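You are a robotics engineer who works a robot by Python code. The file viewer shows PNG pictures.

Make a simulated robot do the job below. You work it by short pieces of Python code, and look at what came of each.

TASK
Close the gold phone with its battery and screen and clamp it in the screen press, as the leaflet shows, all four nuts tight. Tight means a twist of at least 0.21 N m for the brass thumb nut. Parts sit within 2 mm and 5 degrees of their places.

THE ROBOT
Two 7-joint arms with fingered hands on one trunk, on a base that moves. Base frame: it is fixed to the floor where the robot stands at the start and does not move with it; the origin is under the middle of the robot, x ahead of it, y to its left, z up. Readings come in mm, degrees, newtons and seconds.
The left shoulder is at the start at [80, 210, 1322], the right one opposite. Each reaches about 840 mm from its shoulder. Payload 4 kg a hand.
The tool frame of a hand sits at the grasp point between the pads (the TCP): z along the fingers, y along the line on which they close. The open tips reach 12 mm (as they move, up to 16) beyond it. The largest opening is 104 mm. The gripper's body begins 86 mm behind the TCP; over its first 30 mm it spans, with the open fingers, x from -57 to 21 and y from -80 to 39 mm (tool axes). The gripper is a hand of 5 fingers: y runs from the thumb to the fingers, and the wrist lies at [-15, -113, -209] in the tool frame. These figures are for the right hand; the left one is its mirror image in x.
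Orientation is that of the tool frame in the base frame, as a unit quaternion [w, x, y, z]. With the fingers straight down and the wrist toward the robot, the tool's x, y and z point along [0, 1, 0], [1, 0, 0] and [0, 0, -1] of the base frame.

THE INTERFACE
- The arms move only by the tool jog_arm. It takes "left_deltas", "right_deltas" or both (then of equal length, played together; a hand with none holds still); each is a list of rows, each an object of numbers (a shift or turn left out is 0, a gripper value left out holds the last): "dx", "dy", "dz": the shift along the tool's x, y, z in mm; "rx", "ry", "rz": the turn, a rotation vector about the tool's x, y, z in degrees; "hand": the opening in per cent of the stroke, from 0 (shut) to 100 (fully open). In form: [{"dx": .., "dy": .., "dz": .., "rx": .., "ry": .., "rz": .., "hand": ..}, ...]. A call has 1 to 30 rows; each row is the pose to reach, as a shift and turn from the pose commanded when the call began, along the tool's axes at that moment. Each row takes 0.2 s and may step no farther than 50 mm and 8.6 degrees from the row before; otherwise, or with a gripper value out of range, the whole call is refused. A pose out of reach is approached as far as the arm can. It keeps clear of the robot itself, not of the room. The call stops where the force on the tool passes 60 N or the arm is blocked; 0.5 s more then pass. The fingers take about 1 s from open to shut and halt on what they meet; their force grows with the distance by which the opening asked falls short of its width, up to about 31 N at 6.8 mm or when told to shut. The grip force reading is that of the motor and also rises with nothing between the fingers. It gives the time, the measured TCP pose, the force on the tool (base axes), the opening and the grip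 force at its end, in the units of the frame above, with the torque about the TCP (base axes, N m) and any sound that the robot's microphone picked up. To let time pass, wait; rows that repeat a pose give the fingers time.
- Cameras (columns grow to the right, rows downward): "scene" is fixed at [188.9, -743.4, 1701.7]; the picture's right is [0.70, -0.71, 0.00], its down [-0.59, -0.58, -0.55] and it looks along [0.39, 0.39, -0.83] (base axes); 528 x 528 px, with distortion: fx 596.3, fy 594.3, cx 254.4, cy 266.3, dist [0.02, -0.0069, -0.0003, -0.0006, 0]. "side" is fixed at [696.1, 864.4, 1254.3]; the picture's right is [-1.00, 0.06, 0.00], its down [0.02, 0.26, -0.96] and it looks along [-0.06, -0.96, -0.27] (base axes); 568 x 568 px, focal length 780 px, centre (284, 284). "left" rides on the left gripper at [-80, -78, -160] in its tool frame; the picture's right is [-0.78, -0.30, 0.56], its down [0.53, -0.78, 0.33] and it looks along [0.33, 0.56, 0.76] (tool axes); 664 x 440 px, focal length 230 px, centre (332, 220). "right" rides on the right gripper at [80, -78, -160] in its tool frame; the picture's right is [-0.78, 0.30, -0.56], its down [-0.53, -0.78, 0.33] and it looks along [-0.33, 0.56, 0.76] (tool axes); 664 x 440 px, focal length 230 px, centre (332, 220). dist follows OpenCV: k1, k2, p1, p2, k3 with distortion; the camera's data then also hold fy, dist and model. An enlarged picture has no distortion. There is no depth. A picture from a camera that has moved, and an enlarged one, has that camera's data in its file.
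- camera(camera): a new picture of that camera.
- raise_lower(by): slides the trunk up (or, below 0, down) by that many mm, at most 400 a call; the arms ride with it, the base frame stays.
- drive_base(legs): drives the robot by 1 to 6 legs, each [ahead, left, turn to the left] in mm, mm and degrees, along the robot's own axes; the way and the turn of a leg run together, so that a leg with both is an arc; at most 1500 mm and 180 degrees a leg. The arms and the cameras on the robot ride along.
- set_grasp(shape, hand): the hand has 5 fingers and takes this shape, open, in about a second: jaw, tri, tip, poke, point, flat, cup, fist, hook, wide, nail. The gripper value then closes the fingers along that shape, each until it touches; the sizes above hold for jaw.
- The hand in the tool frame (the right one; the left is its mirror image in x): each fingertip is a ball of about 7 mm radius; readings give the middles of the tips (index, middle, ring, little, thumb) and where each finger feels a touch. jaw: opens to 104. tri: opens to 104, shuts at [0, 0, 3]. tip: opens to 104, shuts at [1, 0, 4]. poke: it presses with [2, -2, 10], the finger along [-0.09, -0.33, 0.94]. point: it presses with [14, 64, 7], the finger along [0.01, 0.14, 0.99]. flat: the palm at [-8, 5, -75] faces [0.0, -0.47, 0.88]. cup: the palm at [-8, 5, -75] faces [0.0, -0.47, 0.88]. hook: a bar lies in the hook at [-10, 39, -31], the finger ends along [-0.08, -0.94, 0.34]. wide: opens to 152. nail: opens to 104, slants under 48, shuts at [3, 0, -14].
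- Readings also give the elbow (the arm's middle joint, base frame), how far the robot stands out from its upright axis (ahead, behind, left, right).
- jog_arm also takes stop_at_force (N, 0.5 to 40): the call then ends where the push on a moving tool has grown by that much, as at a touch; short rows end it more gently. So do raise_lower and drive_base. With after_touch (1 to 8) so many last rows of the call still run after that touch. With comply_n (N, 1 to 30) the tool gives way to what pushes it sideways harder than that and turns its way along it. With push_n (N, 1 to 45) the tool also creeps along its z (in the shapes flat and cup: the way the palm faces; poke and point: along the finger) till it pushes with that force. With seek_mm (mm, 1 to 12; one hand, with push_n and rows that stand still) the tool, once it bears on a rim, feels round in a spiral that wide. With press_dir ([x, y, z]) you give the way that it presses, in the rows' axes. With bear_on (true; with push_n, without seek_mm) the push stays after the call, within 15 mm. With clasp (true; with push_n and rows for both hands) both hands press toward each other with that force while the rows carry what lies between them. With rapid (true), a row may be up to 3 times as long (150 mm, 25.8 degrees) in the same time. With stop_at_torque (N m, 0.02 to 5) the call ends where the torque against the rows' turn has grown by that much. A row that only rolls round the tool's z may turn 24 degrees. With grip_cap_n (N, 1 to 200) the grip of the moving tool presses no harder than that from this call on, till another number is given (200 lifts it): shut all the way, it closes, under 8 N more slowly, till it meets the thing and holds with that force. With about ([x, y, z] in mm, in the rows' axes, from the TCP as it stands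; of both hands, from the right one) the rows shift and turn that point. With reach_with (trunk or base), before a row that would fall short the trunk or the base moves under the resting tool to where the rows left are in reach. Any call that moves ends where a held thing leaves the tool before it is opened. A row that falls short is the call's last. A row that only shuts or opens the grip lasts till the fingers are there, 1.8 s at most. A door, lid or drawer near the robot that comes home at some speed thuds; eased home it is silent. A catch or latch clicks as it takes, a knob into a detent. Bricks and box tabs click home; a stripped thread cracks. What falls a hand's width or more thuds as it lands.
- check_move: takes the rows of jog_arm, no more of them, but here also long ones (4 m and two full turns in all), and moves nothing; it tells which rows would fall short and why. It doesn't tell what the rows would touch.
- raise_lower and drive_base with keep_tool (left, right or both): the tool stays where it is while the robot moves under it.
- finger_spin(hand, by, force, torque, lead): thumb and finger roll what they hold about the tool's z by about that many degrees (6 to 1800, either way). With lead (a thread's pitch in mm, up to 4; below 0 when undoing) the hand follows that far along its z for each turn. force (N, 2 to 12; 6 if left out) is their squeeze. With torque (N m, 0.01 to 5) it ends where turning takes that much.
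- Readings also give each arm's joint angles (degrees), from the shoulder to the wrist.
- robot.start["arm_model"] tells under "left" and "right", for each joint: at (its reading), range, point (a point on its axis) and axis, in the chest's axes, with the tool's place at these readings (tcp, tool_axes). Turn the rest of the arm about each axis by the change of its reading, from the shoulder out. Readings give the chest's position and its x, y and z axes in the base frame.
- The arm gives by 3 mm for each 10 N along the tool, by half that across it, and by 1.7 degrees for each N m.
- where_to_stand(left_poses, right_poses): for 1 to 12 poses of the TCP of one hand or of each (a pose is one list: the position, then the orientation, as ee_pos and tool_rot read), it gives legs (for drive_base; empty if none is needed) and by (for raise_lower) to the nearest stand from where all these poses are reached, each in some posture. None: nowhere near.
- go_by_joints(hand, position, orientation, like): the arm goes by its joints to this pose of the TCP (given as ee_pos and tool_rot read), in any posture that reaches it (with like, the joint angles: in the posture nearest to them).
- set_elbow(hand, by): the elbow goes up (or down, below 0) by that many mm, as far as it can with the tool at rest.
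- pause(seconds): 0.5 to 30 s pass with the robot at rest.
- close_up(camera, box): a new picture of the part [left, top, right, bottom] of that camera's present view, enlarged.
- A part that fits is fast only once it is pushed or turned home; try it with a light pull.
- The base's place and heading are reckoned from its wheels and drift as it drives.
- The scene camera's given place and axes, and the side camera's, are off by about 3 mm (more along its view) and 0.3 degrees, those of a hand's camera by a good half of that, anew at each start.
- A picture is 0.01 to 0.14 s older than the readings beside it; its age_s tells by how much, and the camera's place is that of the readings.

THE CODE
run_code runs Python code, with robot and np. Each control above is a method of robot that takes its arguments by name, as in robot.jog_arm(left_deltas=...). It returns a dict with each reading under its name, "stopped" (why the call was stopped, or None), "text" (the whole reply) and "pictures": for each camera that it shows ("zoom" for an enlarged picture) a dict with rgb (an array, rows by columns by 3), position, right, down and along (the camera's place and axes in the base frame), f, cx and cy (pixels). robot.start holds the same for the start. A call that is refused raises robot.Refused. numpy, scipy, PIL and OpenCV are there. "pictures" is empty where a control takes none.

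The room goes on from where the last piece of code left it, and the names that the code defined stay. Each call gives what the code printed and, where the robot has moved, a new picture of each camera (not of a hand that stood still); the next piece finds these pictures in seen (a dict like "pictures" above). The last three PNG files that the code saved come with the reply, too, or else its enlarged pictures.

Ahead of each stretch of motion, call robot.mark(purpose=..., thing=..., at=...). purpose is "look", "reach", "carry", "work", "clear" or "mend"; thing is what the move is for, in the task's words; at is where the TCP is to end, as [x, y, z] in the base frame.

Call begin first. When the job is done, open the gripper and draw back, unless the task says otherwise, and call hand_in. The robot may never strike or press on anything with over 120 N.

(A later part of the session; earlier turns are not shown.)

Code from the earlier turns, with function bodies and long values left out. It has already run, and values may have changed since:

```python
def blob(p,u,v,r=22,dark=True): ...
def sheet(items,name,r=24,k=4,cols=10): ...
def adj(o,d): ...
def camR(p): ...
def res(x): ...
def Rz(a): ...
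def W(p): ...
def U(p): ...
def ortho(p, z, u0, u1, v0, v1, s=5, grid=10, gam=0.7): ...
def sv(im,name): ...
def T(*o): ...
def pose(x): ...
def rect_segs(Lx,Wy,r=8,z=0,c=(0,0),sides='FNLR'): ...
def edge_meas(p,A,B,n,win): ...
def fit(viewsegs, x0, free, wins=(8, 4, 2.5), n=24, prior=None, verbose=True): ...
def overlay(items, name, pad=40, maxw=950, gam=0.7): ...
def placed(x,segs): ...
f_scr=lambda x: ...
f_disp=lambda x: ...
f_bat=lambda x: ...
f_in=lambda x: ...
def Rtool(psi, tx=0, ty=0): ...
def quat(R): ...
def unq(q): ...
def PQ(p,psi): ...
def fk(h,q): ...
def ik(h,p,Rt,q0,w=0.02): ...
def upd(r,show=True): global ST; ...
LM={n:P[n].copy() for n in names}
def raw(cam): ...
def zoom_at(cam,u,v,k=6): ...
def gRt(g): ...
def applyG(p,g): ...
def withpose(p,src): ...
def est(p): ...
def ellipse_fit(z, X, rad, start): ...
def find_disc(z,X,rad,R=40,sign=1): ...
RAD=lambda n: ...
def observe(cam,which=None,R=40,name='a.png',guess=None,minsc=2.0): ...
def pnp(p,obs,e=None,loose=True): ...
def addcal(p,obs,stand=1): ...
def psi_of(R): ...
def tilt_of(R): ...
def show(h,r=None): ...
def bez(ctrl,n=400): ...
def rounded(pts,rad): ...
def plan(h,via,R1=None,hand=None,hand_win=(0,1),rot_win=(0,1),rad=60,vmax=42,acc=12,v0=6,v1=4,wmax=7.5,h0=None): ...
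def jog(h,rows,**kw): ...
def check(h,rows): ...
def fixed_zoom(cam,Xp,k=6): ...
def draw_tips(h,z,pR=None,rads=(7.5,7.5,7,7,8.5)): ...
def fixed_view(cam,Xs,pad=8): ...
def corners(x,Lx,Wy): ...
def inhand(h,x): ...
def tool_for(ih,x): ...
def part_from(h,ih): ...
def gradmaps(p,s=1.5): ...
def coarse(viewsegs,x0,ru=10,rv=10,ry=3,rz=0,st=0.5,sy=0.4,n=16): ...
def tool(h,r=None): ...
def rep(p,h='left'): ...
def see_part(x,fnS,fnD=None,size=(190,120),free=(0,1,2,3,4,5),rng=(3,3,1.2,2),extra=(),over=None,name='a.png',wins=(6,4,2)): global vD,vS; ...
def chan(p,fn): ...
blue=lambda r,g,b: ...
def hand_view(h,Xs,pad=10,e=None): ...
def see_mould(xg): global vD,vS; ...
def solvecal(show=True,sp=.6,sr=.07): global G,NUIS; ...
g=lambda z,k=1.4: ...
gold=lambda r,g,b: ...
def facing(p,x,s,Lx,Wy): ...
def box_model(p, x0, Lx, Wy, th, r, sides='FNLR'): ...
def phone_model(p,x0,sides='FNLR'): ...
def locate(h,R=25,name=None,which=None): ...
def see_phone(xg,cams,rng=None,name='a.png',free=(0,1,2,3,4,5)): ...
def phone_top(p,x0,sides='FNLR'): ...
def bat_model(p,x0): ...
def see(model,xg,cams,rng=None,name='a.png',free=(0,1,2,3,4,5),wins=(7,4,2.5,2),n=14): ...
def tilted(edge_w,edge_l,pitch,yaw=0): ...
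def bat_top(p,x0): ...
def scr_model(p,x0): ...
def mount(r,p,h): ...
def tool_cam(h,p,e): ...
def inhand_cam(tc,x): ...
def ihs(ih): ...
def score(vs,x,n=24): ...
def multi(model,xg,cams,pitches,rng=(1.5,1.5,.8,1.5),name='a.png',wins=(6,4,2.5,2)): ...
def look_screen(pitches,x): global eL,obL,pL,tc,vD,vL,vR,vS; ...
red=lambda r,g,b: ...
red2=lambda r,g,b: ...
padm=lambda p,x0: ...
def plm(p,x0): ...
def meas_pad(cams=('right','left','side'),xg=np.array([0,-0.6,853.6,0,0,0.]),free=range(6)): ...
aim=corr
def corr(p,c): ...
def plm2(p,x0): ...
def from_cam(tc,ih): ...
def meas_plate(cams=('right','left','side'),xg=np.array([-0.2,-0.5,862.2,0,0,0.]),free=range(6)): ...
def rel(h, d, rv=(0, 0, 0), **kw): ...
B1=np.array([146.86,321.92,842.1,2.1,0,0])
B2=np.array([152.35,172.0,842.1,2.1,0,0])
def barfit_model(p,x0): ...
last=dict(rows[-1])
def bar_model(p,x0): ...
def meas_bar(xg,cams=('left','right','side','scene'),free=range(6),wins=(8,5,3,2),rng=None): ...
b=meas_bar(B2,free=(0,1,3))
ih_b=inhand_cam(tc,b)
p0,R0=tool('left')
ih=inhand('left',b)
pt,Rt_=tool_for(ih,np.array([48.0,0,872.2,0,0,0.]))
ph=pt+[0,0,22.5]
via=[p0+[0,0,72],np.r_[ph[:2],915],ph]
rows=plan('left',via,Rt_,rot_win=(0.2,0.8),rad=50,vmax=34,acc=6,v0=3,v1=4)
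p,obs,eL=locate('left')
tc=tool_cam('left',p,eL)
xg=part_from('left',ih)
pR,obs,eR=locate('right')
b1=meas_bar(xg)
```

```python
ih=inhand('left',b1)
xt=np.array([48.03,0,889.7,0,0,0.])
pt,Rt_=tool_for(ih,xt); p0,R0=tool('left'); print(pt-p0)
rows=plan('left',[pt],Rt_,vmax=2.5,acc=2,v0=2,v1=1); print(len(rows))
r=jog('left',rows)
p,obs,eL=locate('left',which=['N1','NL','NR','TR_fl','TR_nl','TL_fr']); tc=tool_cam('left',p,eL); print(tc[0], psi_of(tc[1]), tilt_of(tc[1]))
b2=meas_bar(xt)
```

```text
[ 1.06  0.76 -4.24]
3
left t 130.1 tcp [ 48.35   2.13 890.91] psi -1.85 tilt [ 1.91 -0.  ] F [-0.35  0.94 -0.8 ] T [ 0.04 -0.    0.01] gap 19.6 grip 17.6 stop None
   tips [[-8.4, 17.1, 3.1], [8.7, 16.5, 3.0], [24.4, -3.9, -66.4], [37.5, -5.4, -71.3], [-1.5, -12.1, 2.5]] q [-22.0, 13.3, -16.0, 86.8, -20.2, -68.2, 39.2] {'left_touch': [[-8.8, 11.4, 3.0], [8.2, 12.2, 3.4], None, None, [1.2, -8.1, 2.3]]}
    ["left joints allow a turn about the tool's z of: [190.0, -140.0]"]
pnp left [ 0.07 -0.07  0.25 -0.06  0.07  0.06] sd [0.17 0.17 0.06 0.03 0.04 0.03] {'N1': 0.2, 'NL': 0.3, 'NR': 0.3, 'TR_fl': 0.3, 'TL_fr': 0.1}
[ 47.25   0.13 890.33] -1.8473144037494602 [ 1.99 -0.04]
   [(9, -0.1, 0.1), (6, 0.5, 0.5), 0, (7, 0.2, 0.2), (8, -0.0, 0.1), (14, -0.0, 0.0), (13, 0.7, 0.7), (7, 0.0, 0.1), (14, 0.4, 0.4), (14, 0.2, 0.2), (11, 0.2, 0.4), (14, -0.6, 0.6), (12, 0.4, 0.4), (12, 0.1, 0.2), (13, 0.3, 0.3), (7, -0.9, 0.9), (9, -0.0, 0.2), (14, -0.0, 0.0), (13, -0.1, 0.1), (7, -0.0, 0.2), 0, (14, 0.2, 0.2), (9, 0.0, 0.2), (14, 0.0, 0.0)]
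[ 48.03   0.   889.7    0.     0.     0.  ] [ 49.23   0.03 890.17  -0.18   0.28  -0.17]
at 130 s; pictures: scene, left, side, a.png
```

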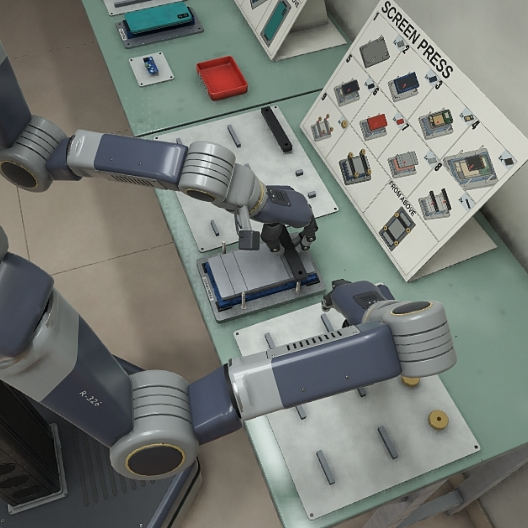

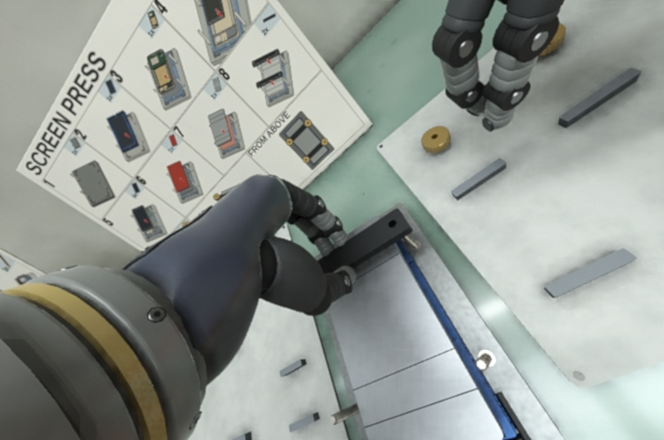

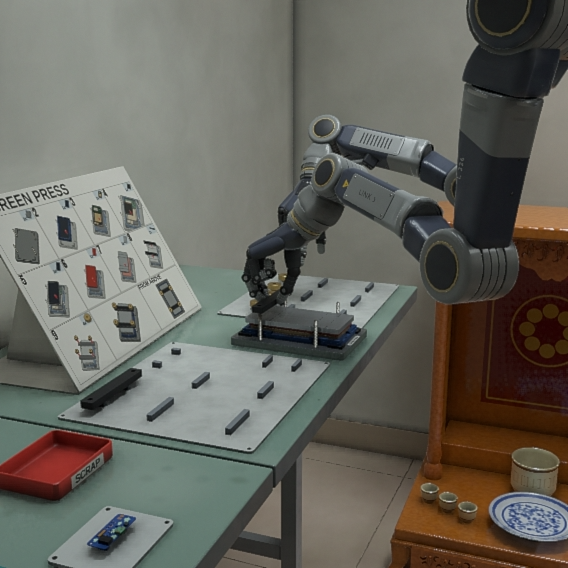

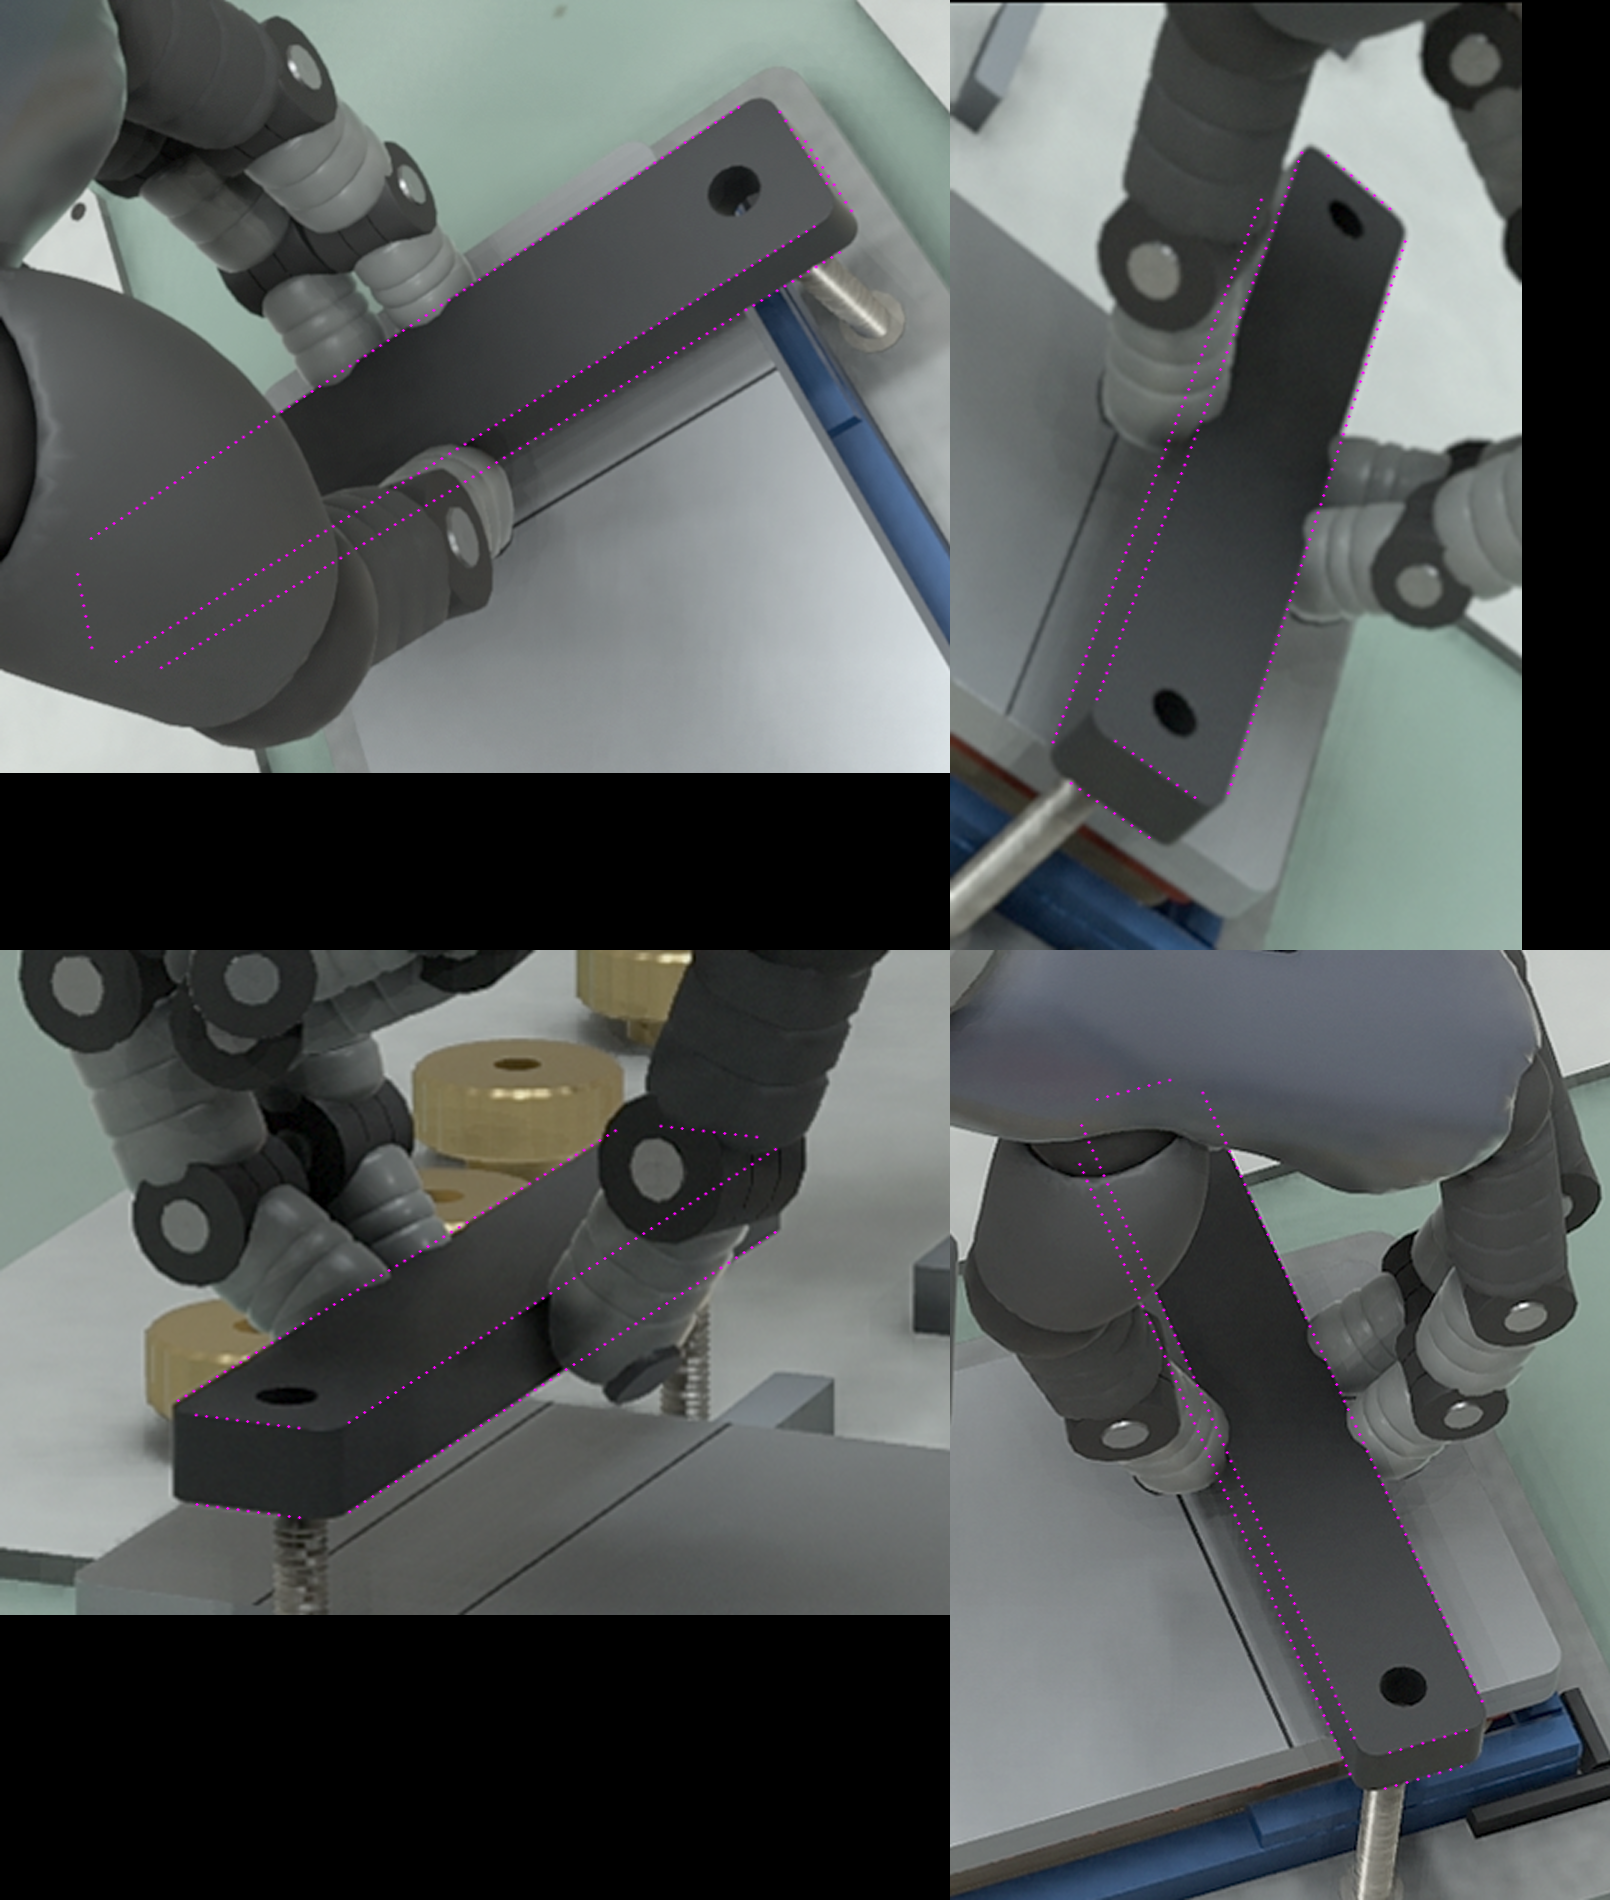

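```python
rows=[rel('left',[-1.1,0,-0.8],[-0.15,0,0.12])]
r=jog('left',rows)
wh=['N1','NL','NR','TR_fl','TR_nl','TL_fr']
p,obs,eL=locate('left',which=wh); tc=tool_cam('left',p,eL); print(tc[0], psi_of(tc[1]), tilt_of(tc[1]))
b3=meas_bar(xt)
```

```text
left t 130.5 tcp [ 47.41   2.23 890.01] psi -1.85 tilt [ 1.91 -0.  ] F [-0.22  0.22 -1.2 ] T [0.   0.01 0.02] gap 20.0 grip 18.1 stop None
   tips [[-8.4, 17.1, 3.1], [8.7, 16.5, 3.0], [24.4, -3.9, -66.4], [37.5, -5.4, -71.3], [-0.4, -12.8, 1.7]] q [-22.0, 13.2, -16.0, 86.9, -20.2, -68.1, 39.3] {'left_touch': [[-8.4, 11.5, 3.5], [8.3, 12.2, 2.7], None, None, [-0.3, -7.9, 2.9]]}
    ["left joints allow a turn about the tool's z of: [190.0, -140.0]"]
pnp left [ 0.58  0.4  -0.81 -0.17 -0.06  0.13] sd [0.18 0.18 0.07 0.04 0.04 0.03] {'N1': 0.2, 'NL': 0.4, 'NR': 0.4, 'TR_fl': 0.4, 'TL_fr': 0.3}
[ 46.49   0.39 889.51] -1.8335598087492515 [ 2.   -0.01]
   [(8, -0.2, 0.2), (5, 0.6, 0.6), 0, (14, 0.2, 0.2), (8, -0.1, 0.1), (14, -0.2, 0.2), (13, 0.7, 0.7), (7, 0.3, 0.3), (14, 0.2, 0.2), (14, 0.3, 0.3), (13, 0.2, 0.3), (14, -0.5, 0.5), (12, 0.4, 0.4), (11, 0.1, 0.2), (14, 0.3, 0.3), (6, -0.5, 0.5), (9, -0.1, 0.1), (14, 0.0, 0.0), (12, -0.1, 0.1), (11, -0.0, 0.2), 0, (14, 0.2, 0.3), (10, 0.0, 0.3), (14, 0.0, 0.0)]
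[ 48.03   0.   889.7    0.     0.     0.  ] [ 48.47   0.32 889.49  -0.55   0.22   0.36]
at 131 s; pictures: scene, side, a.png
```

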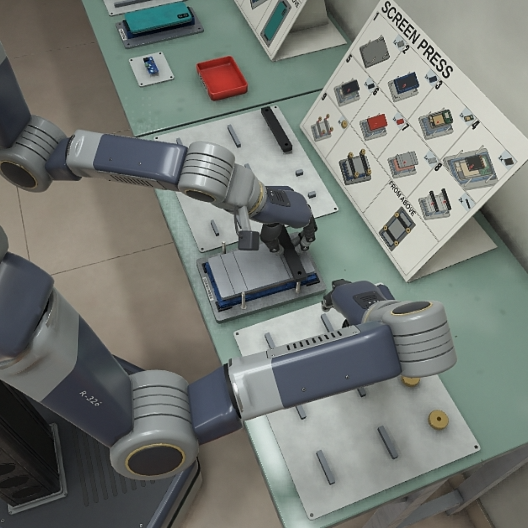

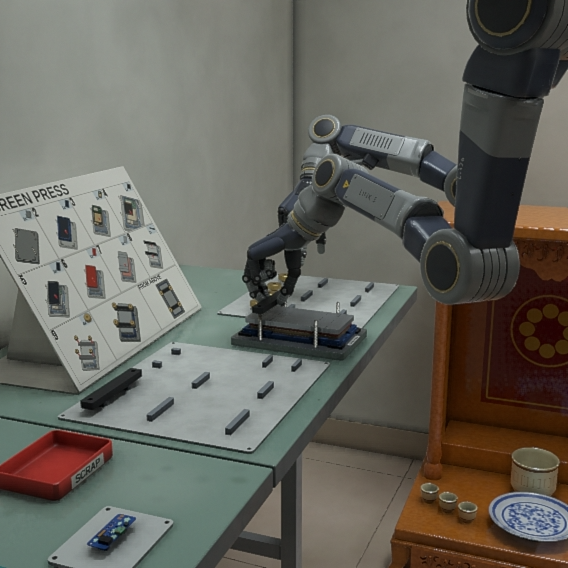

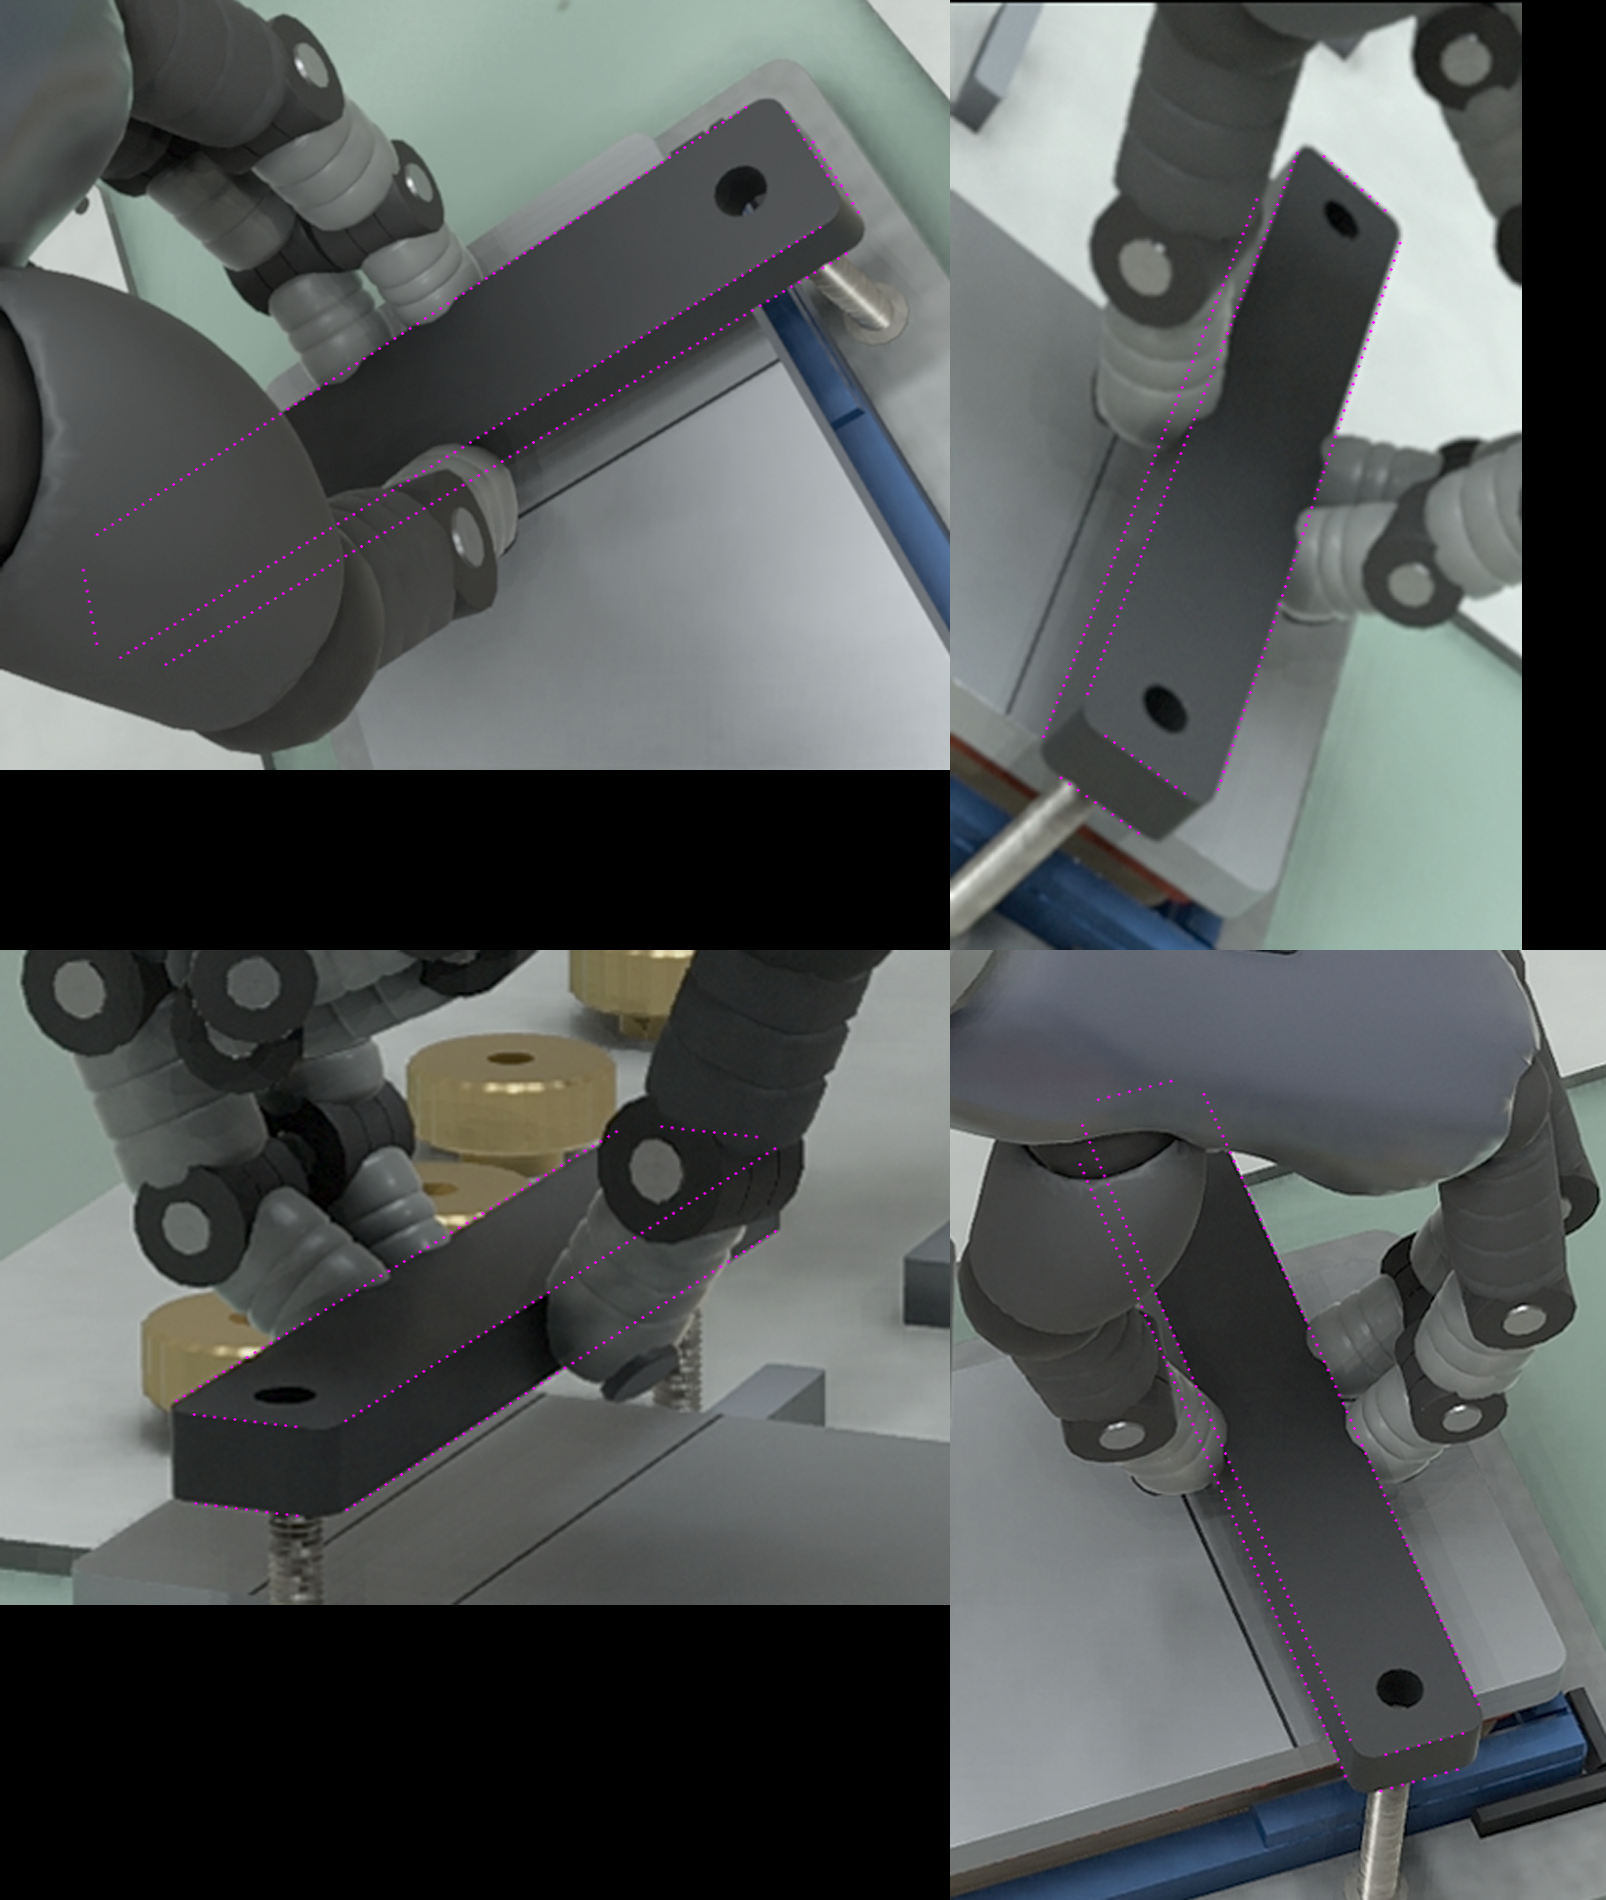

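```python
c=[-0.45,-0.25]; rv=[-0.1,-0.1,0.5]
rows=[rel('left',c+[-dz],rv) for dz in (0.1,0.9,1.8,3,5,8,11,13.5,15.5,16.8)]
r=jog('left',rows,stop_at_force=6)
p,obs,eL=locate('left',which=wh); tc=tool_cam('left',p,eL); print(tc[0], psi_of(tc[1]), tilt_of(tc[1]))
b4=meas_bar(np.array([48.03,0,tc[0][2],0,0,0.]))
```

```text
left t 132.7 tcp [ 47.35   0.75 874.71] psi -1.33 tilt [ 2.55 -0.27] F [-0.45 -0.22  2.6 ] T [-0.01  0.07  0.  ] gap 20.3 grip 17.8 stop None
   tips [[-8.4, 17.1, 3.1], [8.7, 16.5, 3.0], [24.4, -3.9, -66.4], [37.5, -5.4, -71.3], [-0.1, -12.8, 1.2]] q [-22.2, 12.3, -16.1, 84.6, -21.5, -65.2, 41.4] {'left_touch': [[-7.8, 11.9, 2.9], [7.9, 11.2, 3.7], None, None, [-1.2, -8.7, 2.7]]}
    ["left joints allow a turn about the tool's z of: [180.0, -130.0]"]
pnp left [ 0.64  1.01 -0.33  0.05 -0.03 -0.01] sd [0.37 1.75 0.91 0.31 0.16 0.33] {'N1': 0.0, 'NR': 0.0, 'TR_fl': 0.0}
[ 45.85  -0.45 874.64] -1.3721515366543007 [ 2.52 -0.24]
   [(9, 0.2, 0.2), (8, 0.3, 0.3), 0, (14, 0.1, 0.1), (8, -0.5, 0.5), (14, -0.1, 0.1), (14, -0.1, 0.4), (10, 0.9, 1.2), (14, 0.9, 0.9), (14, 0.2, 0.5), (11, 0.9, 0.9), (14, -0.6, 0.6), (13, 0.2, 0.2), (11, 0.2, 0.2), (14, 0.4, 0.4), (3, -0.3, 1.3), (8, -0.1, 0.1), (14, -0.0, 0.0), (12, 0.0, 0.1), (7, -0.1, 0.1), 0, (14, 0.4, 0.4), (8, -0.1, 0.2), (14, 0.3, 0.3)]
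[ 48.03   0.   874.64   0.     0.     0.  ] [ 47.92  -0.43 874.85  -0.34   0.09   0.22]
at 133 s; pictures: scene, left, side, a.png
```

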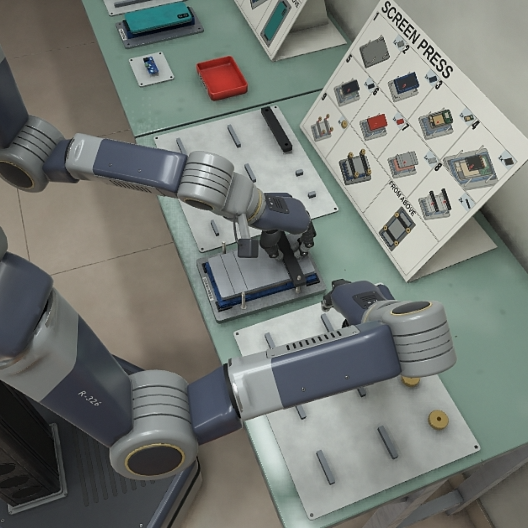

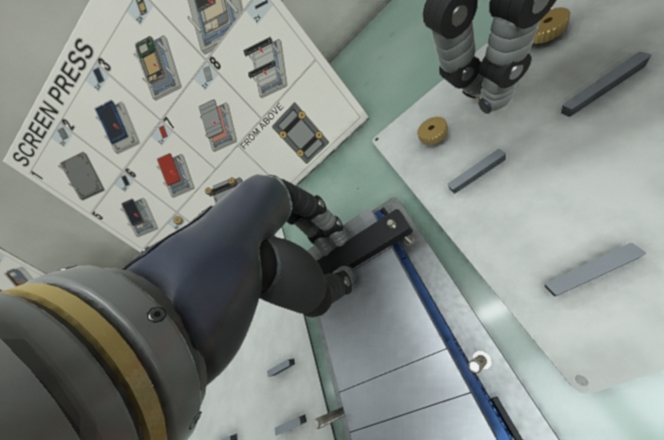

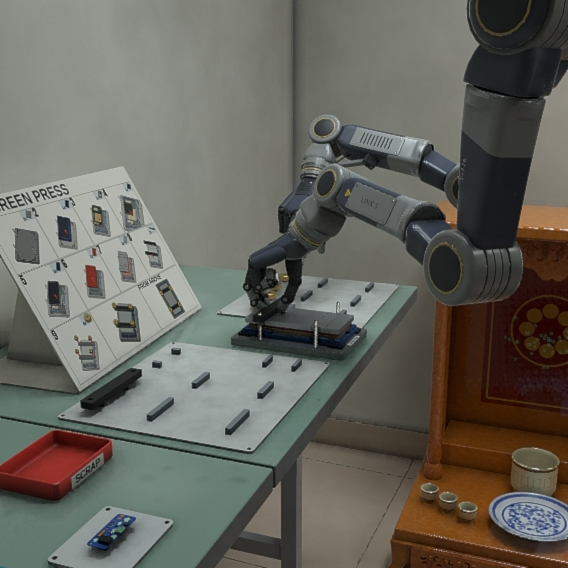

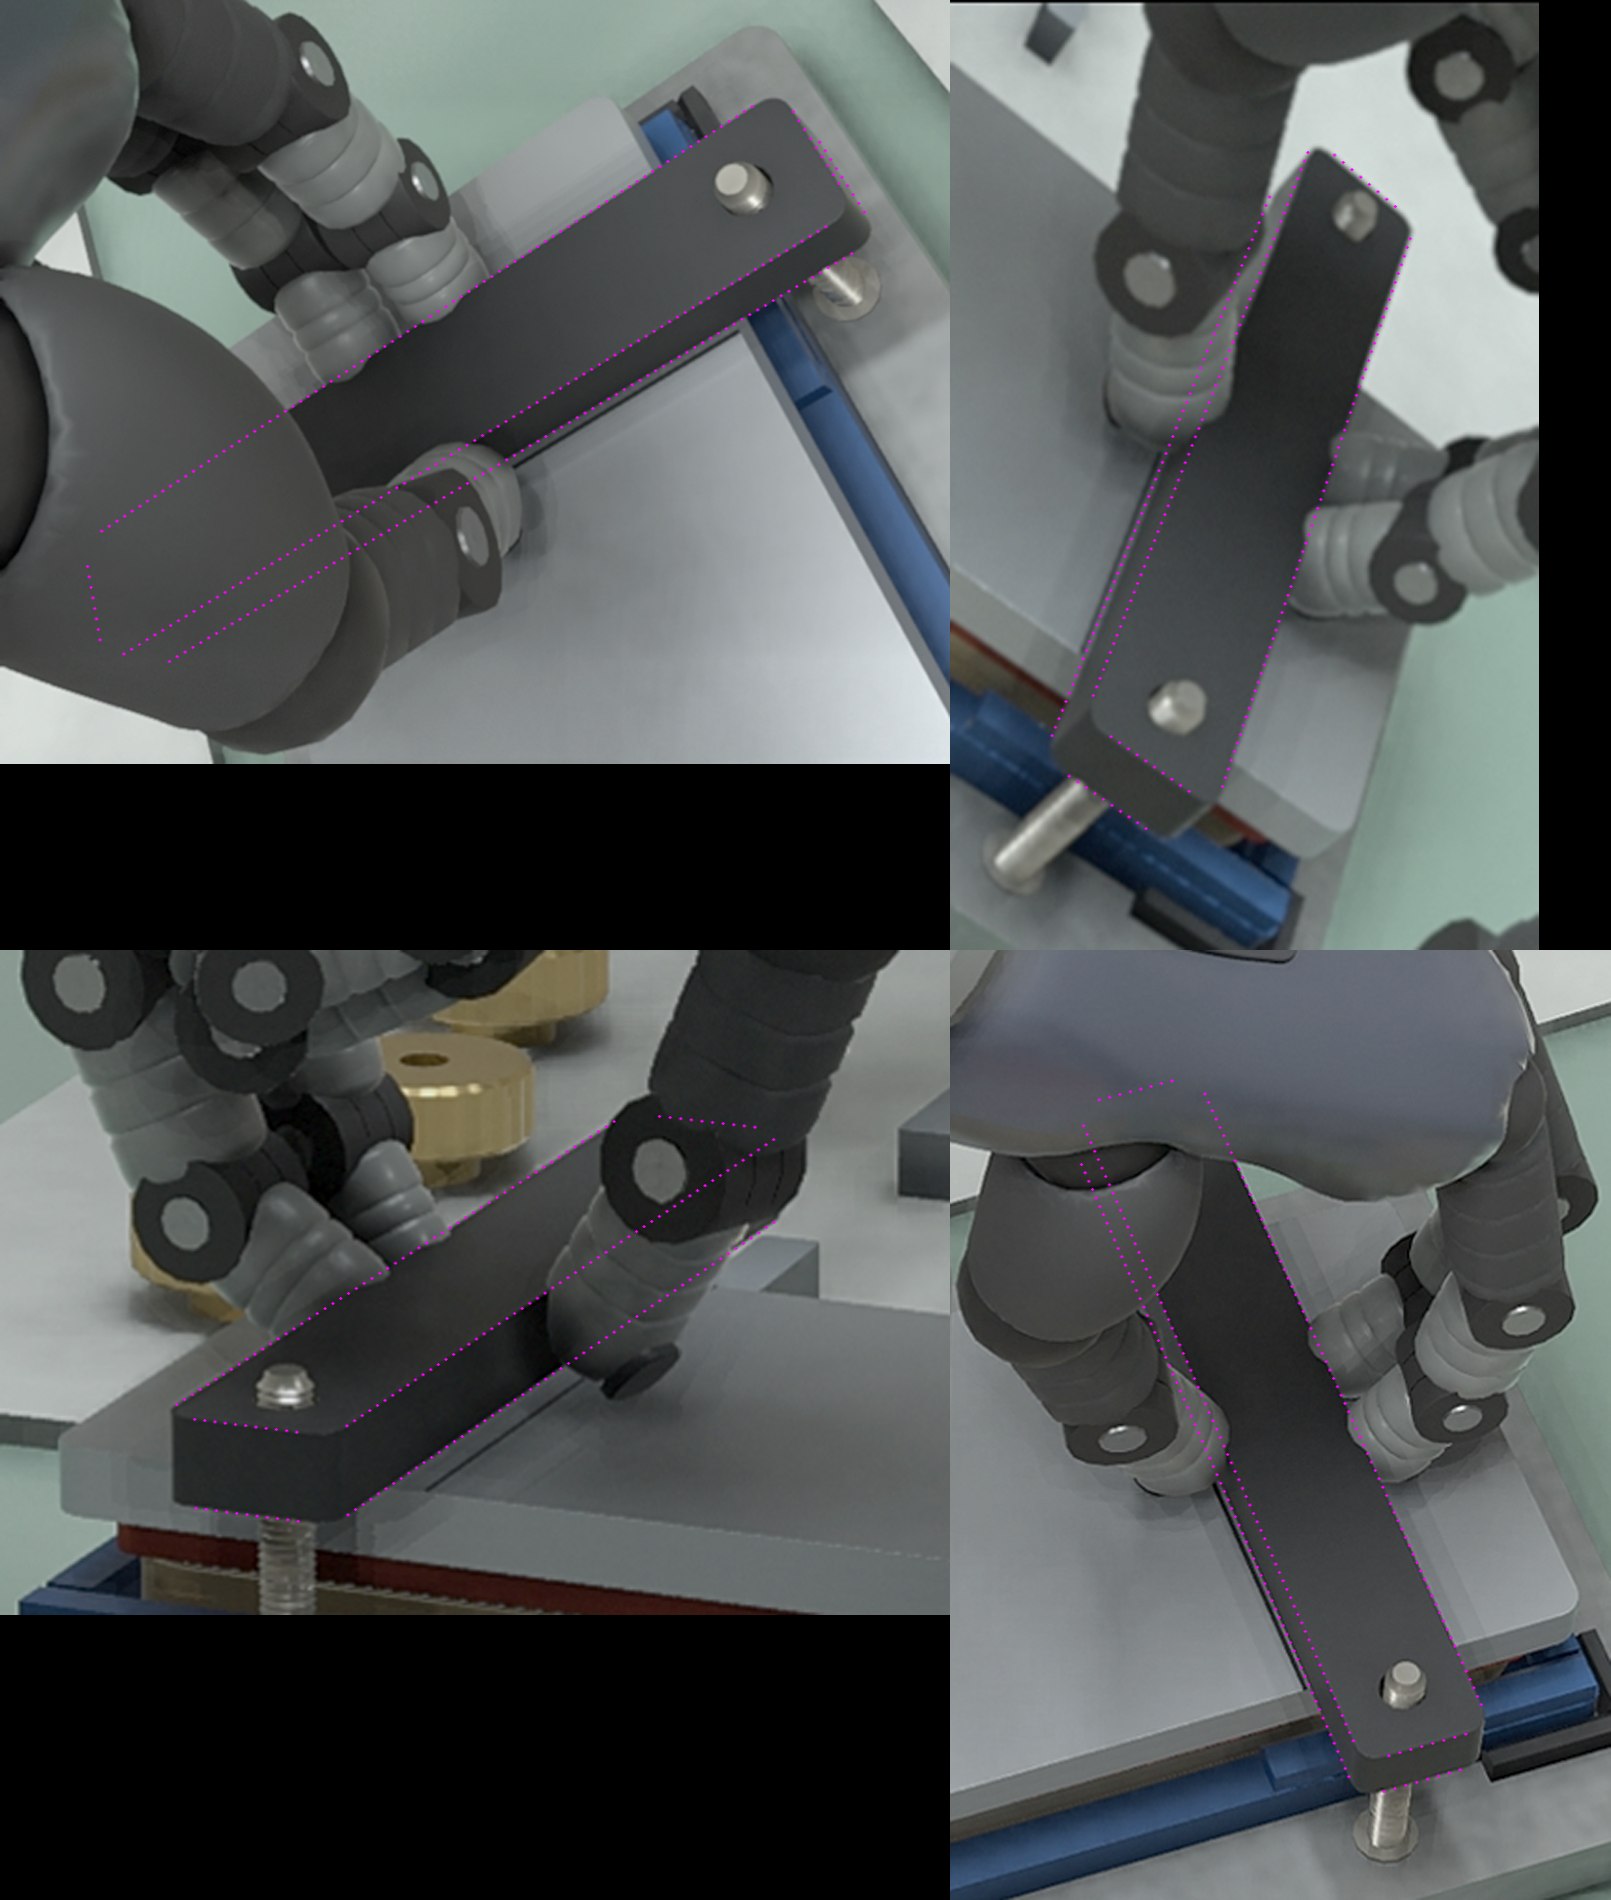

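```python
p0,R0=tool('left')
robot.mark(purpose='clear',thing='black bar',at=rep(p0+[0,0,25],'left'))
r=jog('left',[rel('left',[0,0,1.0]),rel('left',[0,0,1.4],hand=24),rel('left',[0,0,1.6],hand=34)])
b5=meas_bar(np.array([48.03,0,872.2,0,0,0.]),cams=('right','side','scene'))
```

```text
left t 134.4 tcp [ 46.41   0.62 876.61] psi -1.24 tilt [ 2.55 -0.26] F [ 0.8  -0.27  4.8 ] T [-0.02  0.15  0.02] gap 39.3 grip 0.1 stop None
   tips [[-7.7, 25.3, 4.1], [9.2, 25.0, 3.8], [25.0, -6.5, -55.6], [36.4, -7.7, -62.1], [-0.1, -28.6, 2.8]] q [-22.2, 12.5, -16.1, 84.9, -21.4, -65.5, 41.3] {'left_touch': [None, None, None, None, [-4.1, -32.4, 11.0]]}
    ["left joints allow a turn about the tool's z of: [180.0, -140.0]"]
   [(13, 0.2, 0.2), (13, 0.6, 0.6), (11, 0.4, 0.5), (14, 0.0, 0.5), (12, 0.3, 0.4), (14, -0.2, 0.2), (14, 0.0, 0.1), (11, 0.2, 0.2), (14, -0.0, 0.2), (10, 0.5, 0.6), (13, -0.1, 0.2), (14, 0.0, 0.1), (12, 0.1, 0.1), (12, -0.1, 0.1), 0, (14, 0.2, 0.2), (10, -0.2, 0.2), (14, 0.1, 0.1)]
[ 48.03   0.   872.2    0.     0.     0.  ] [ 48.41  -0.08 872.04  -0.15   0.02   0.37]
at 134 s; pictures: scene, left, side, a.png
```

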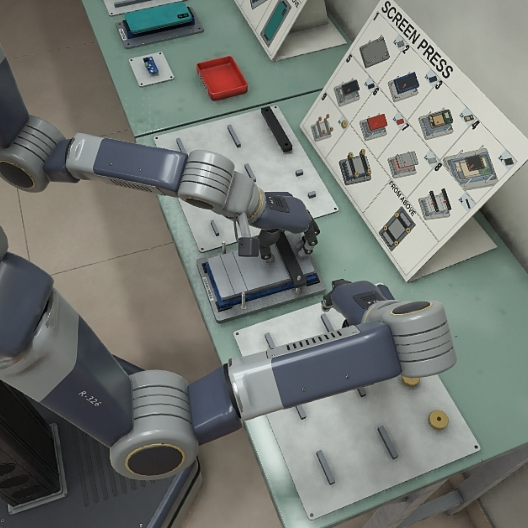

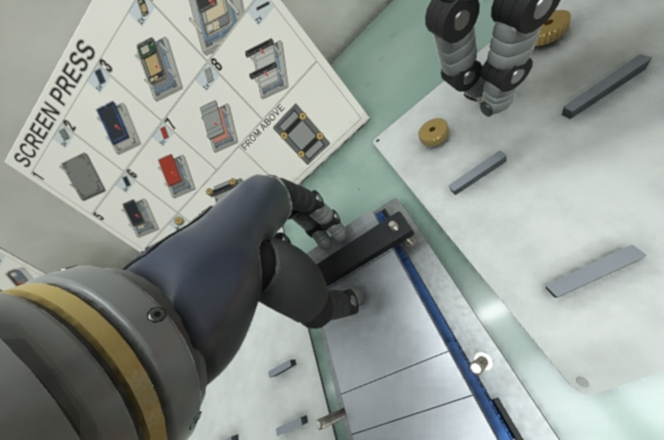

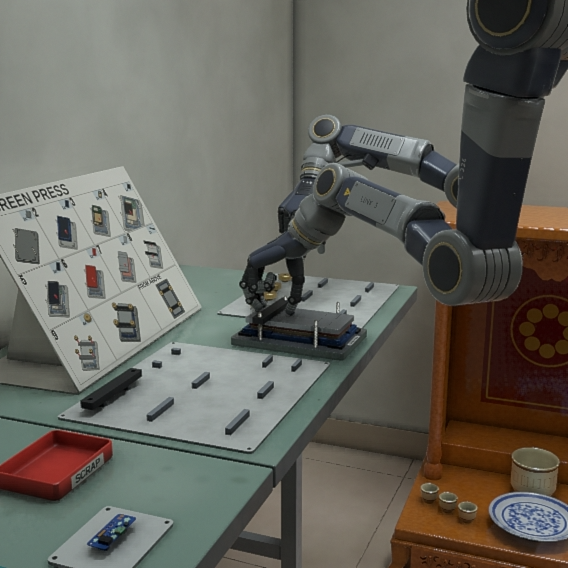

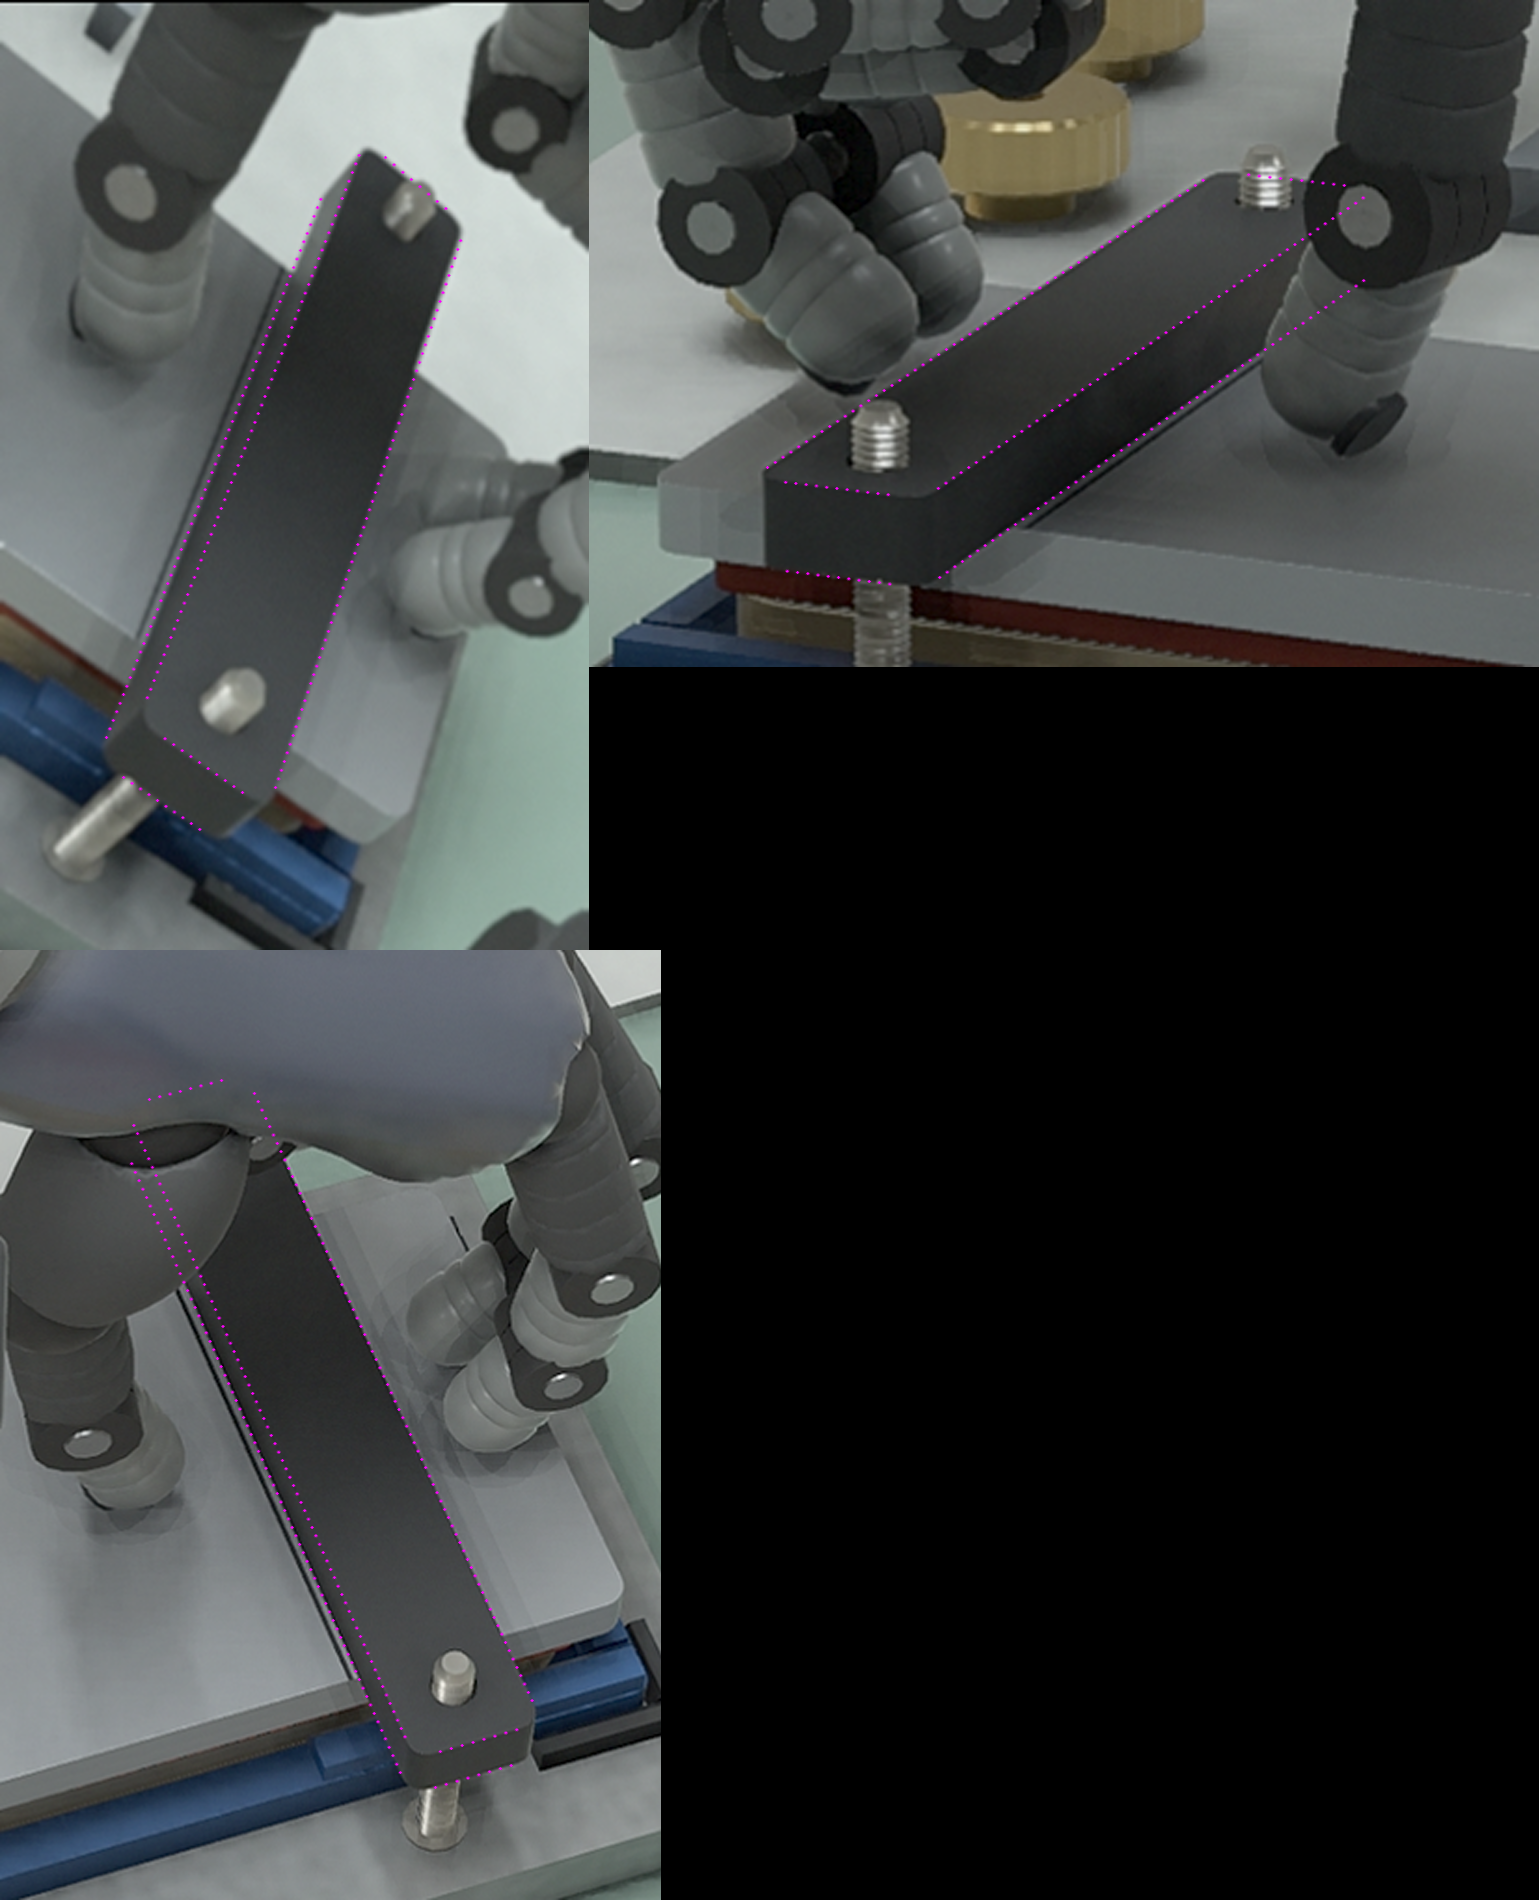

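```python
p0,R0=tool('left')
pg=np.array([B1[0]-1.8+0.8,B1[1]+1.0,842.9])
via=[p0+[0,0,45],np.r_[pg[:2]+[-8,0],915],pg+[0,0,3.5]]
rows=plan('left',via,Rtool(0.2,0,0),rot_win=(0.15,0.75),rad=40,vmax=42,acc=9,v0=5,v1=4); print(len(rows))
check('left',rows)
robot.mark(purpose='reach',thing='black bar',at=rep(pg,'left'))
r=jog('left',rows)
pR,obs,eR=locate('right',which=['N1','N3','TL_fr','TL_nl','TR_nl','TL_fl'])
PLATE=meas_plate(cams=('right','side','scene'))
```

```text
14
14 every row is in reach
left fingertips at the last pose, as now bent (base frame): [[892.0, -157.0, 838.0], [899.0, -142.0, 838.0], [878.0, -113.0, 898.0], [882.0, -103.0, 904.0], [847.0, -126.0, 839.0]]
left t 137.7 tcp [145.19 323.59 842.51] psi 0.16 tilt [-0.28 -0.23] F [-0.   -0.22  0.  ] T [-0.04  0.01  0.01] gap 37.0 grip 0.1 stop None
   tips [[-7.7, 25.3, 4.1], [9.2, 25.0, 3.8], [24.2, -7.4, -54.6], [36.4, -7.7, -62.1], [0.1, -25.4, 3.4]] q [16.1, 23.5, 2.8, 65.6, 12.6, -54.3, -22.8] {}
    ["left joints allow a turn about the tool's z of: [70.0, -110.0]"]
pnp right [ 0.1   0.13 -1.14  0.11 -0.01 -0.03] sd [0.23 0.16 0.12 0.02 0.04 0.02] {'N1': 0.2, 'N3': 0.2, 'TL_fr': 0.1, 'TL_nl': 0.1, 'TR_nl': 0.1, 'TL_fl': 0.1}
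   [(13, -0.1, 0.1), (14, -0.5, 0.5), (13, -0.0, 0.1), (12, -1.0, 1.0), (13, -0.1, 0.1), (14, -0.1, 0.1), (11, -0.3, 0.3), (13, -0.2, 0.2), (14, -0.3, 0.3), (14, 0.1, 0.1), (12, -0.4, 0.4), (13, -0.1, 0.1)]
[ -0.2  -0.5 862.2   0.    0.    0. ] [  0.09  -0.61 862.03   0.08  -0.05  -0.07]
at 138 s; pictures: scene, left, side, a.png
```

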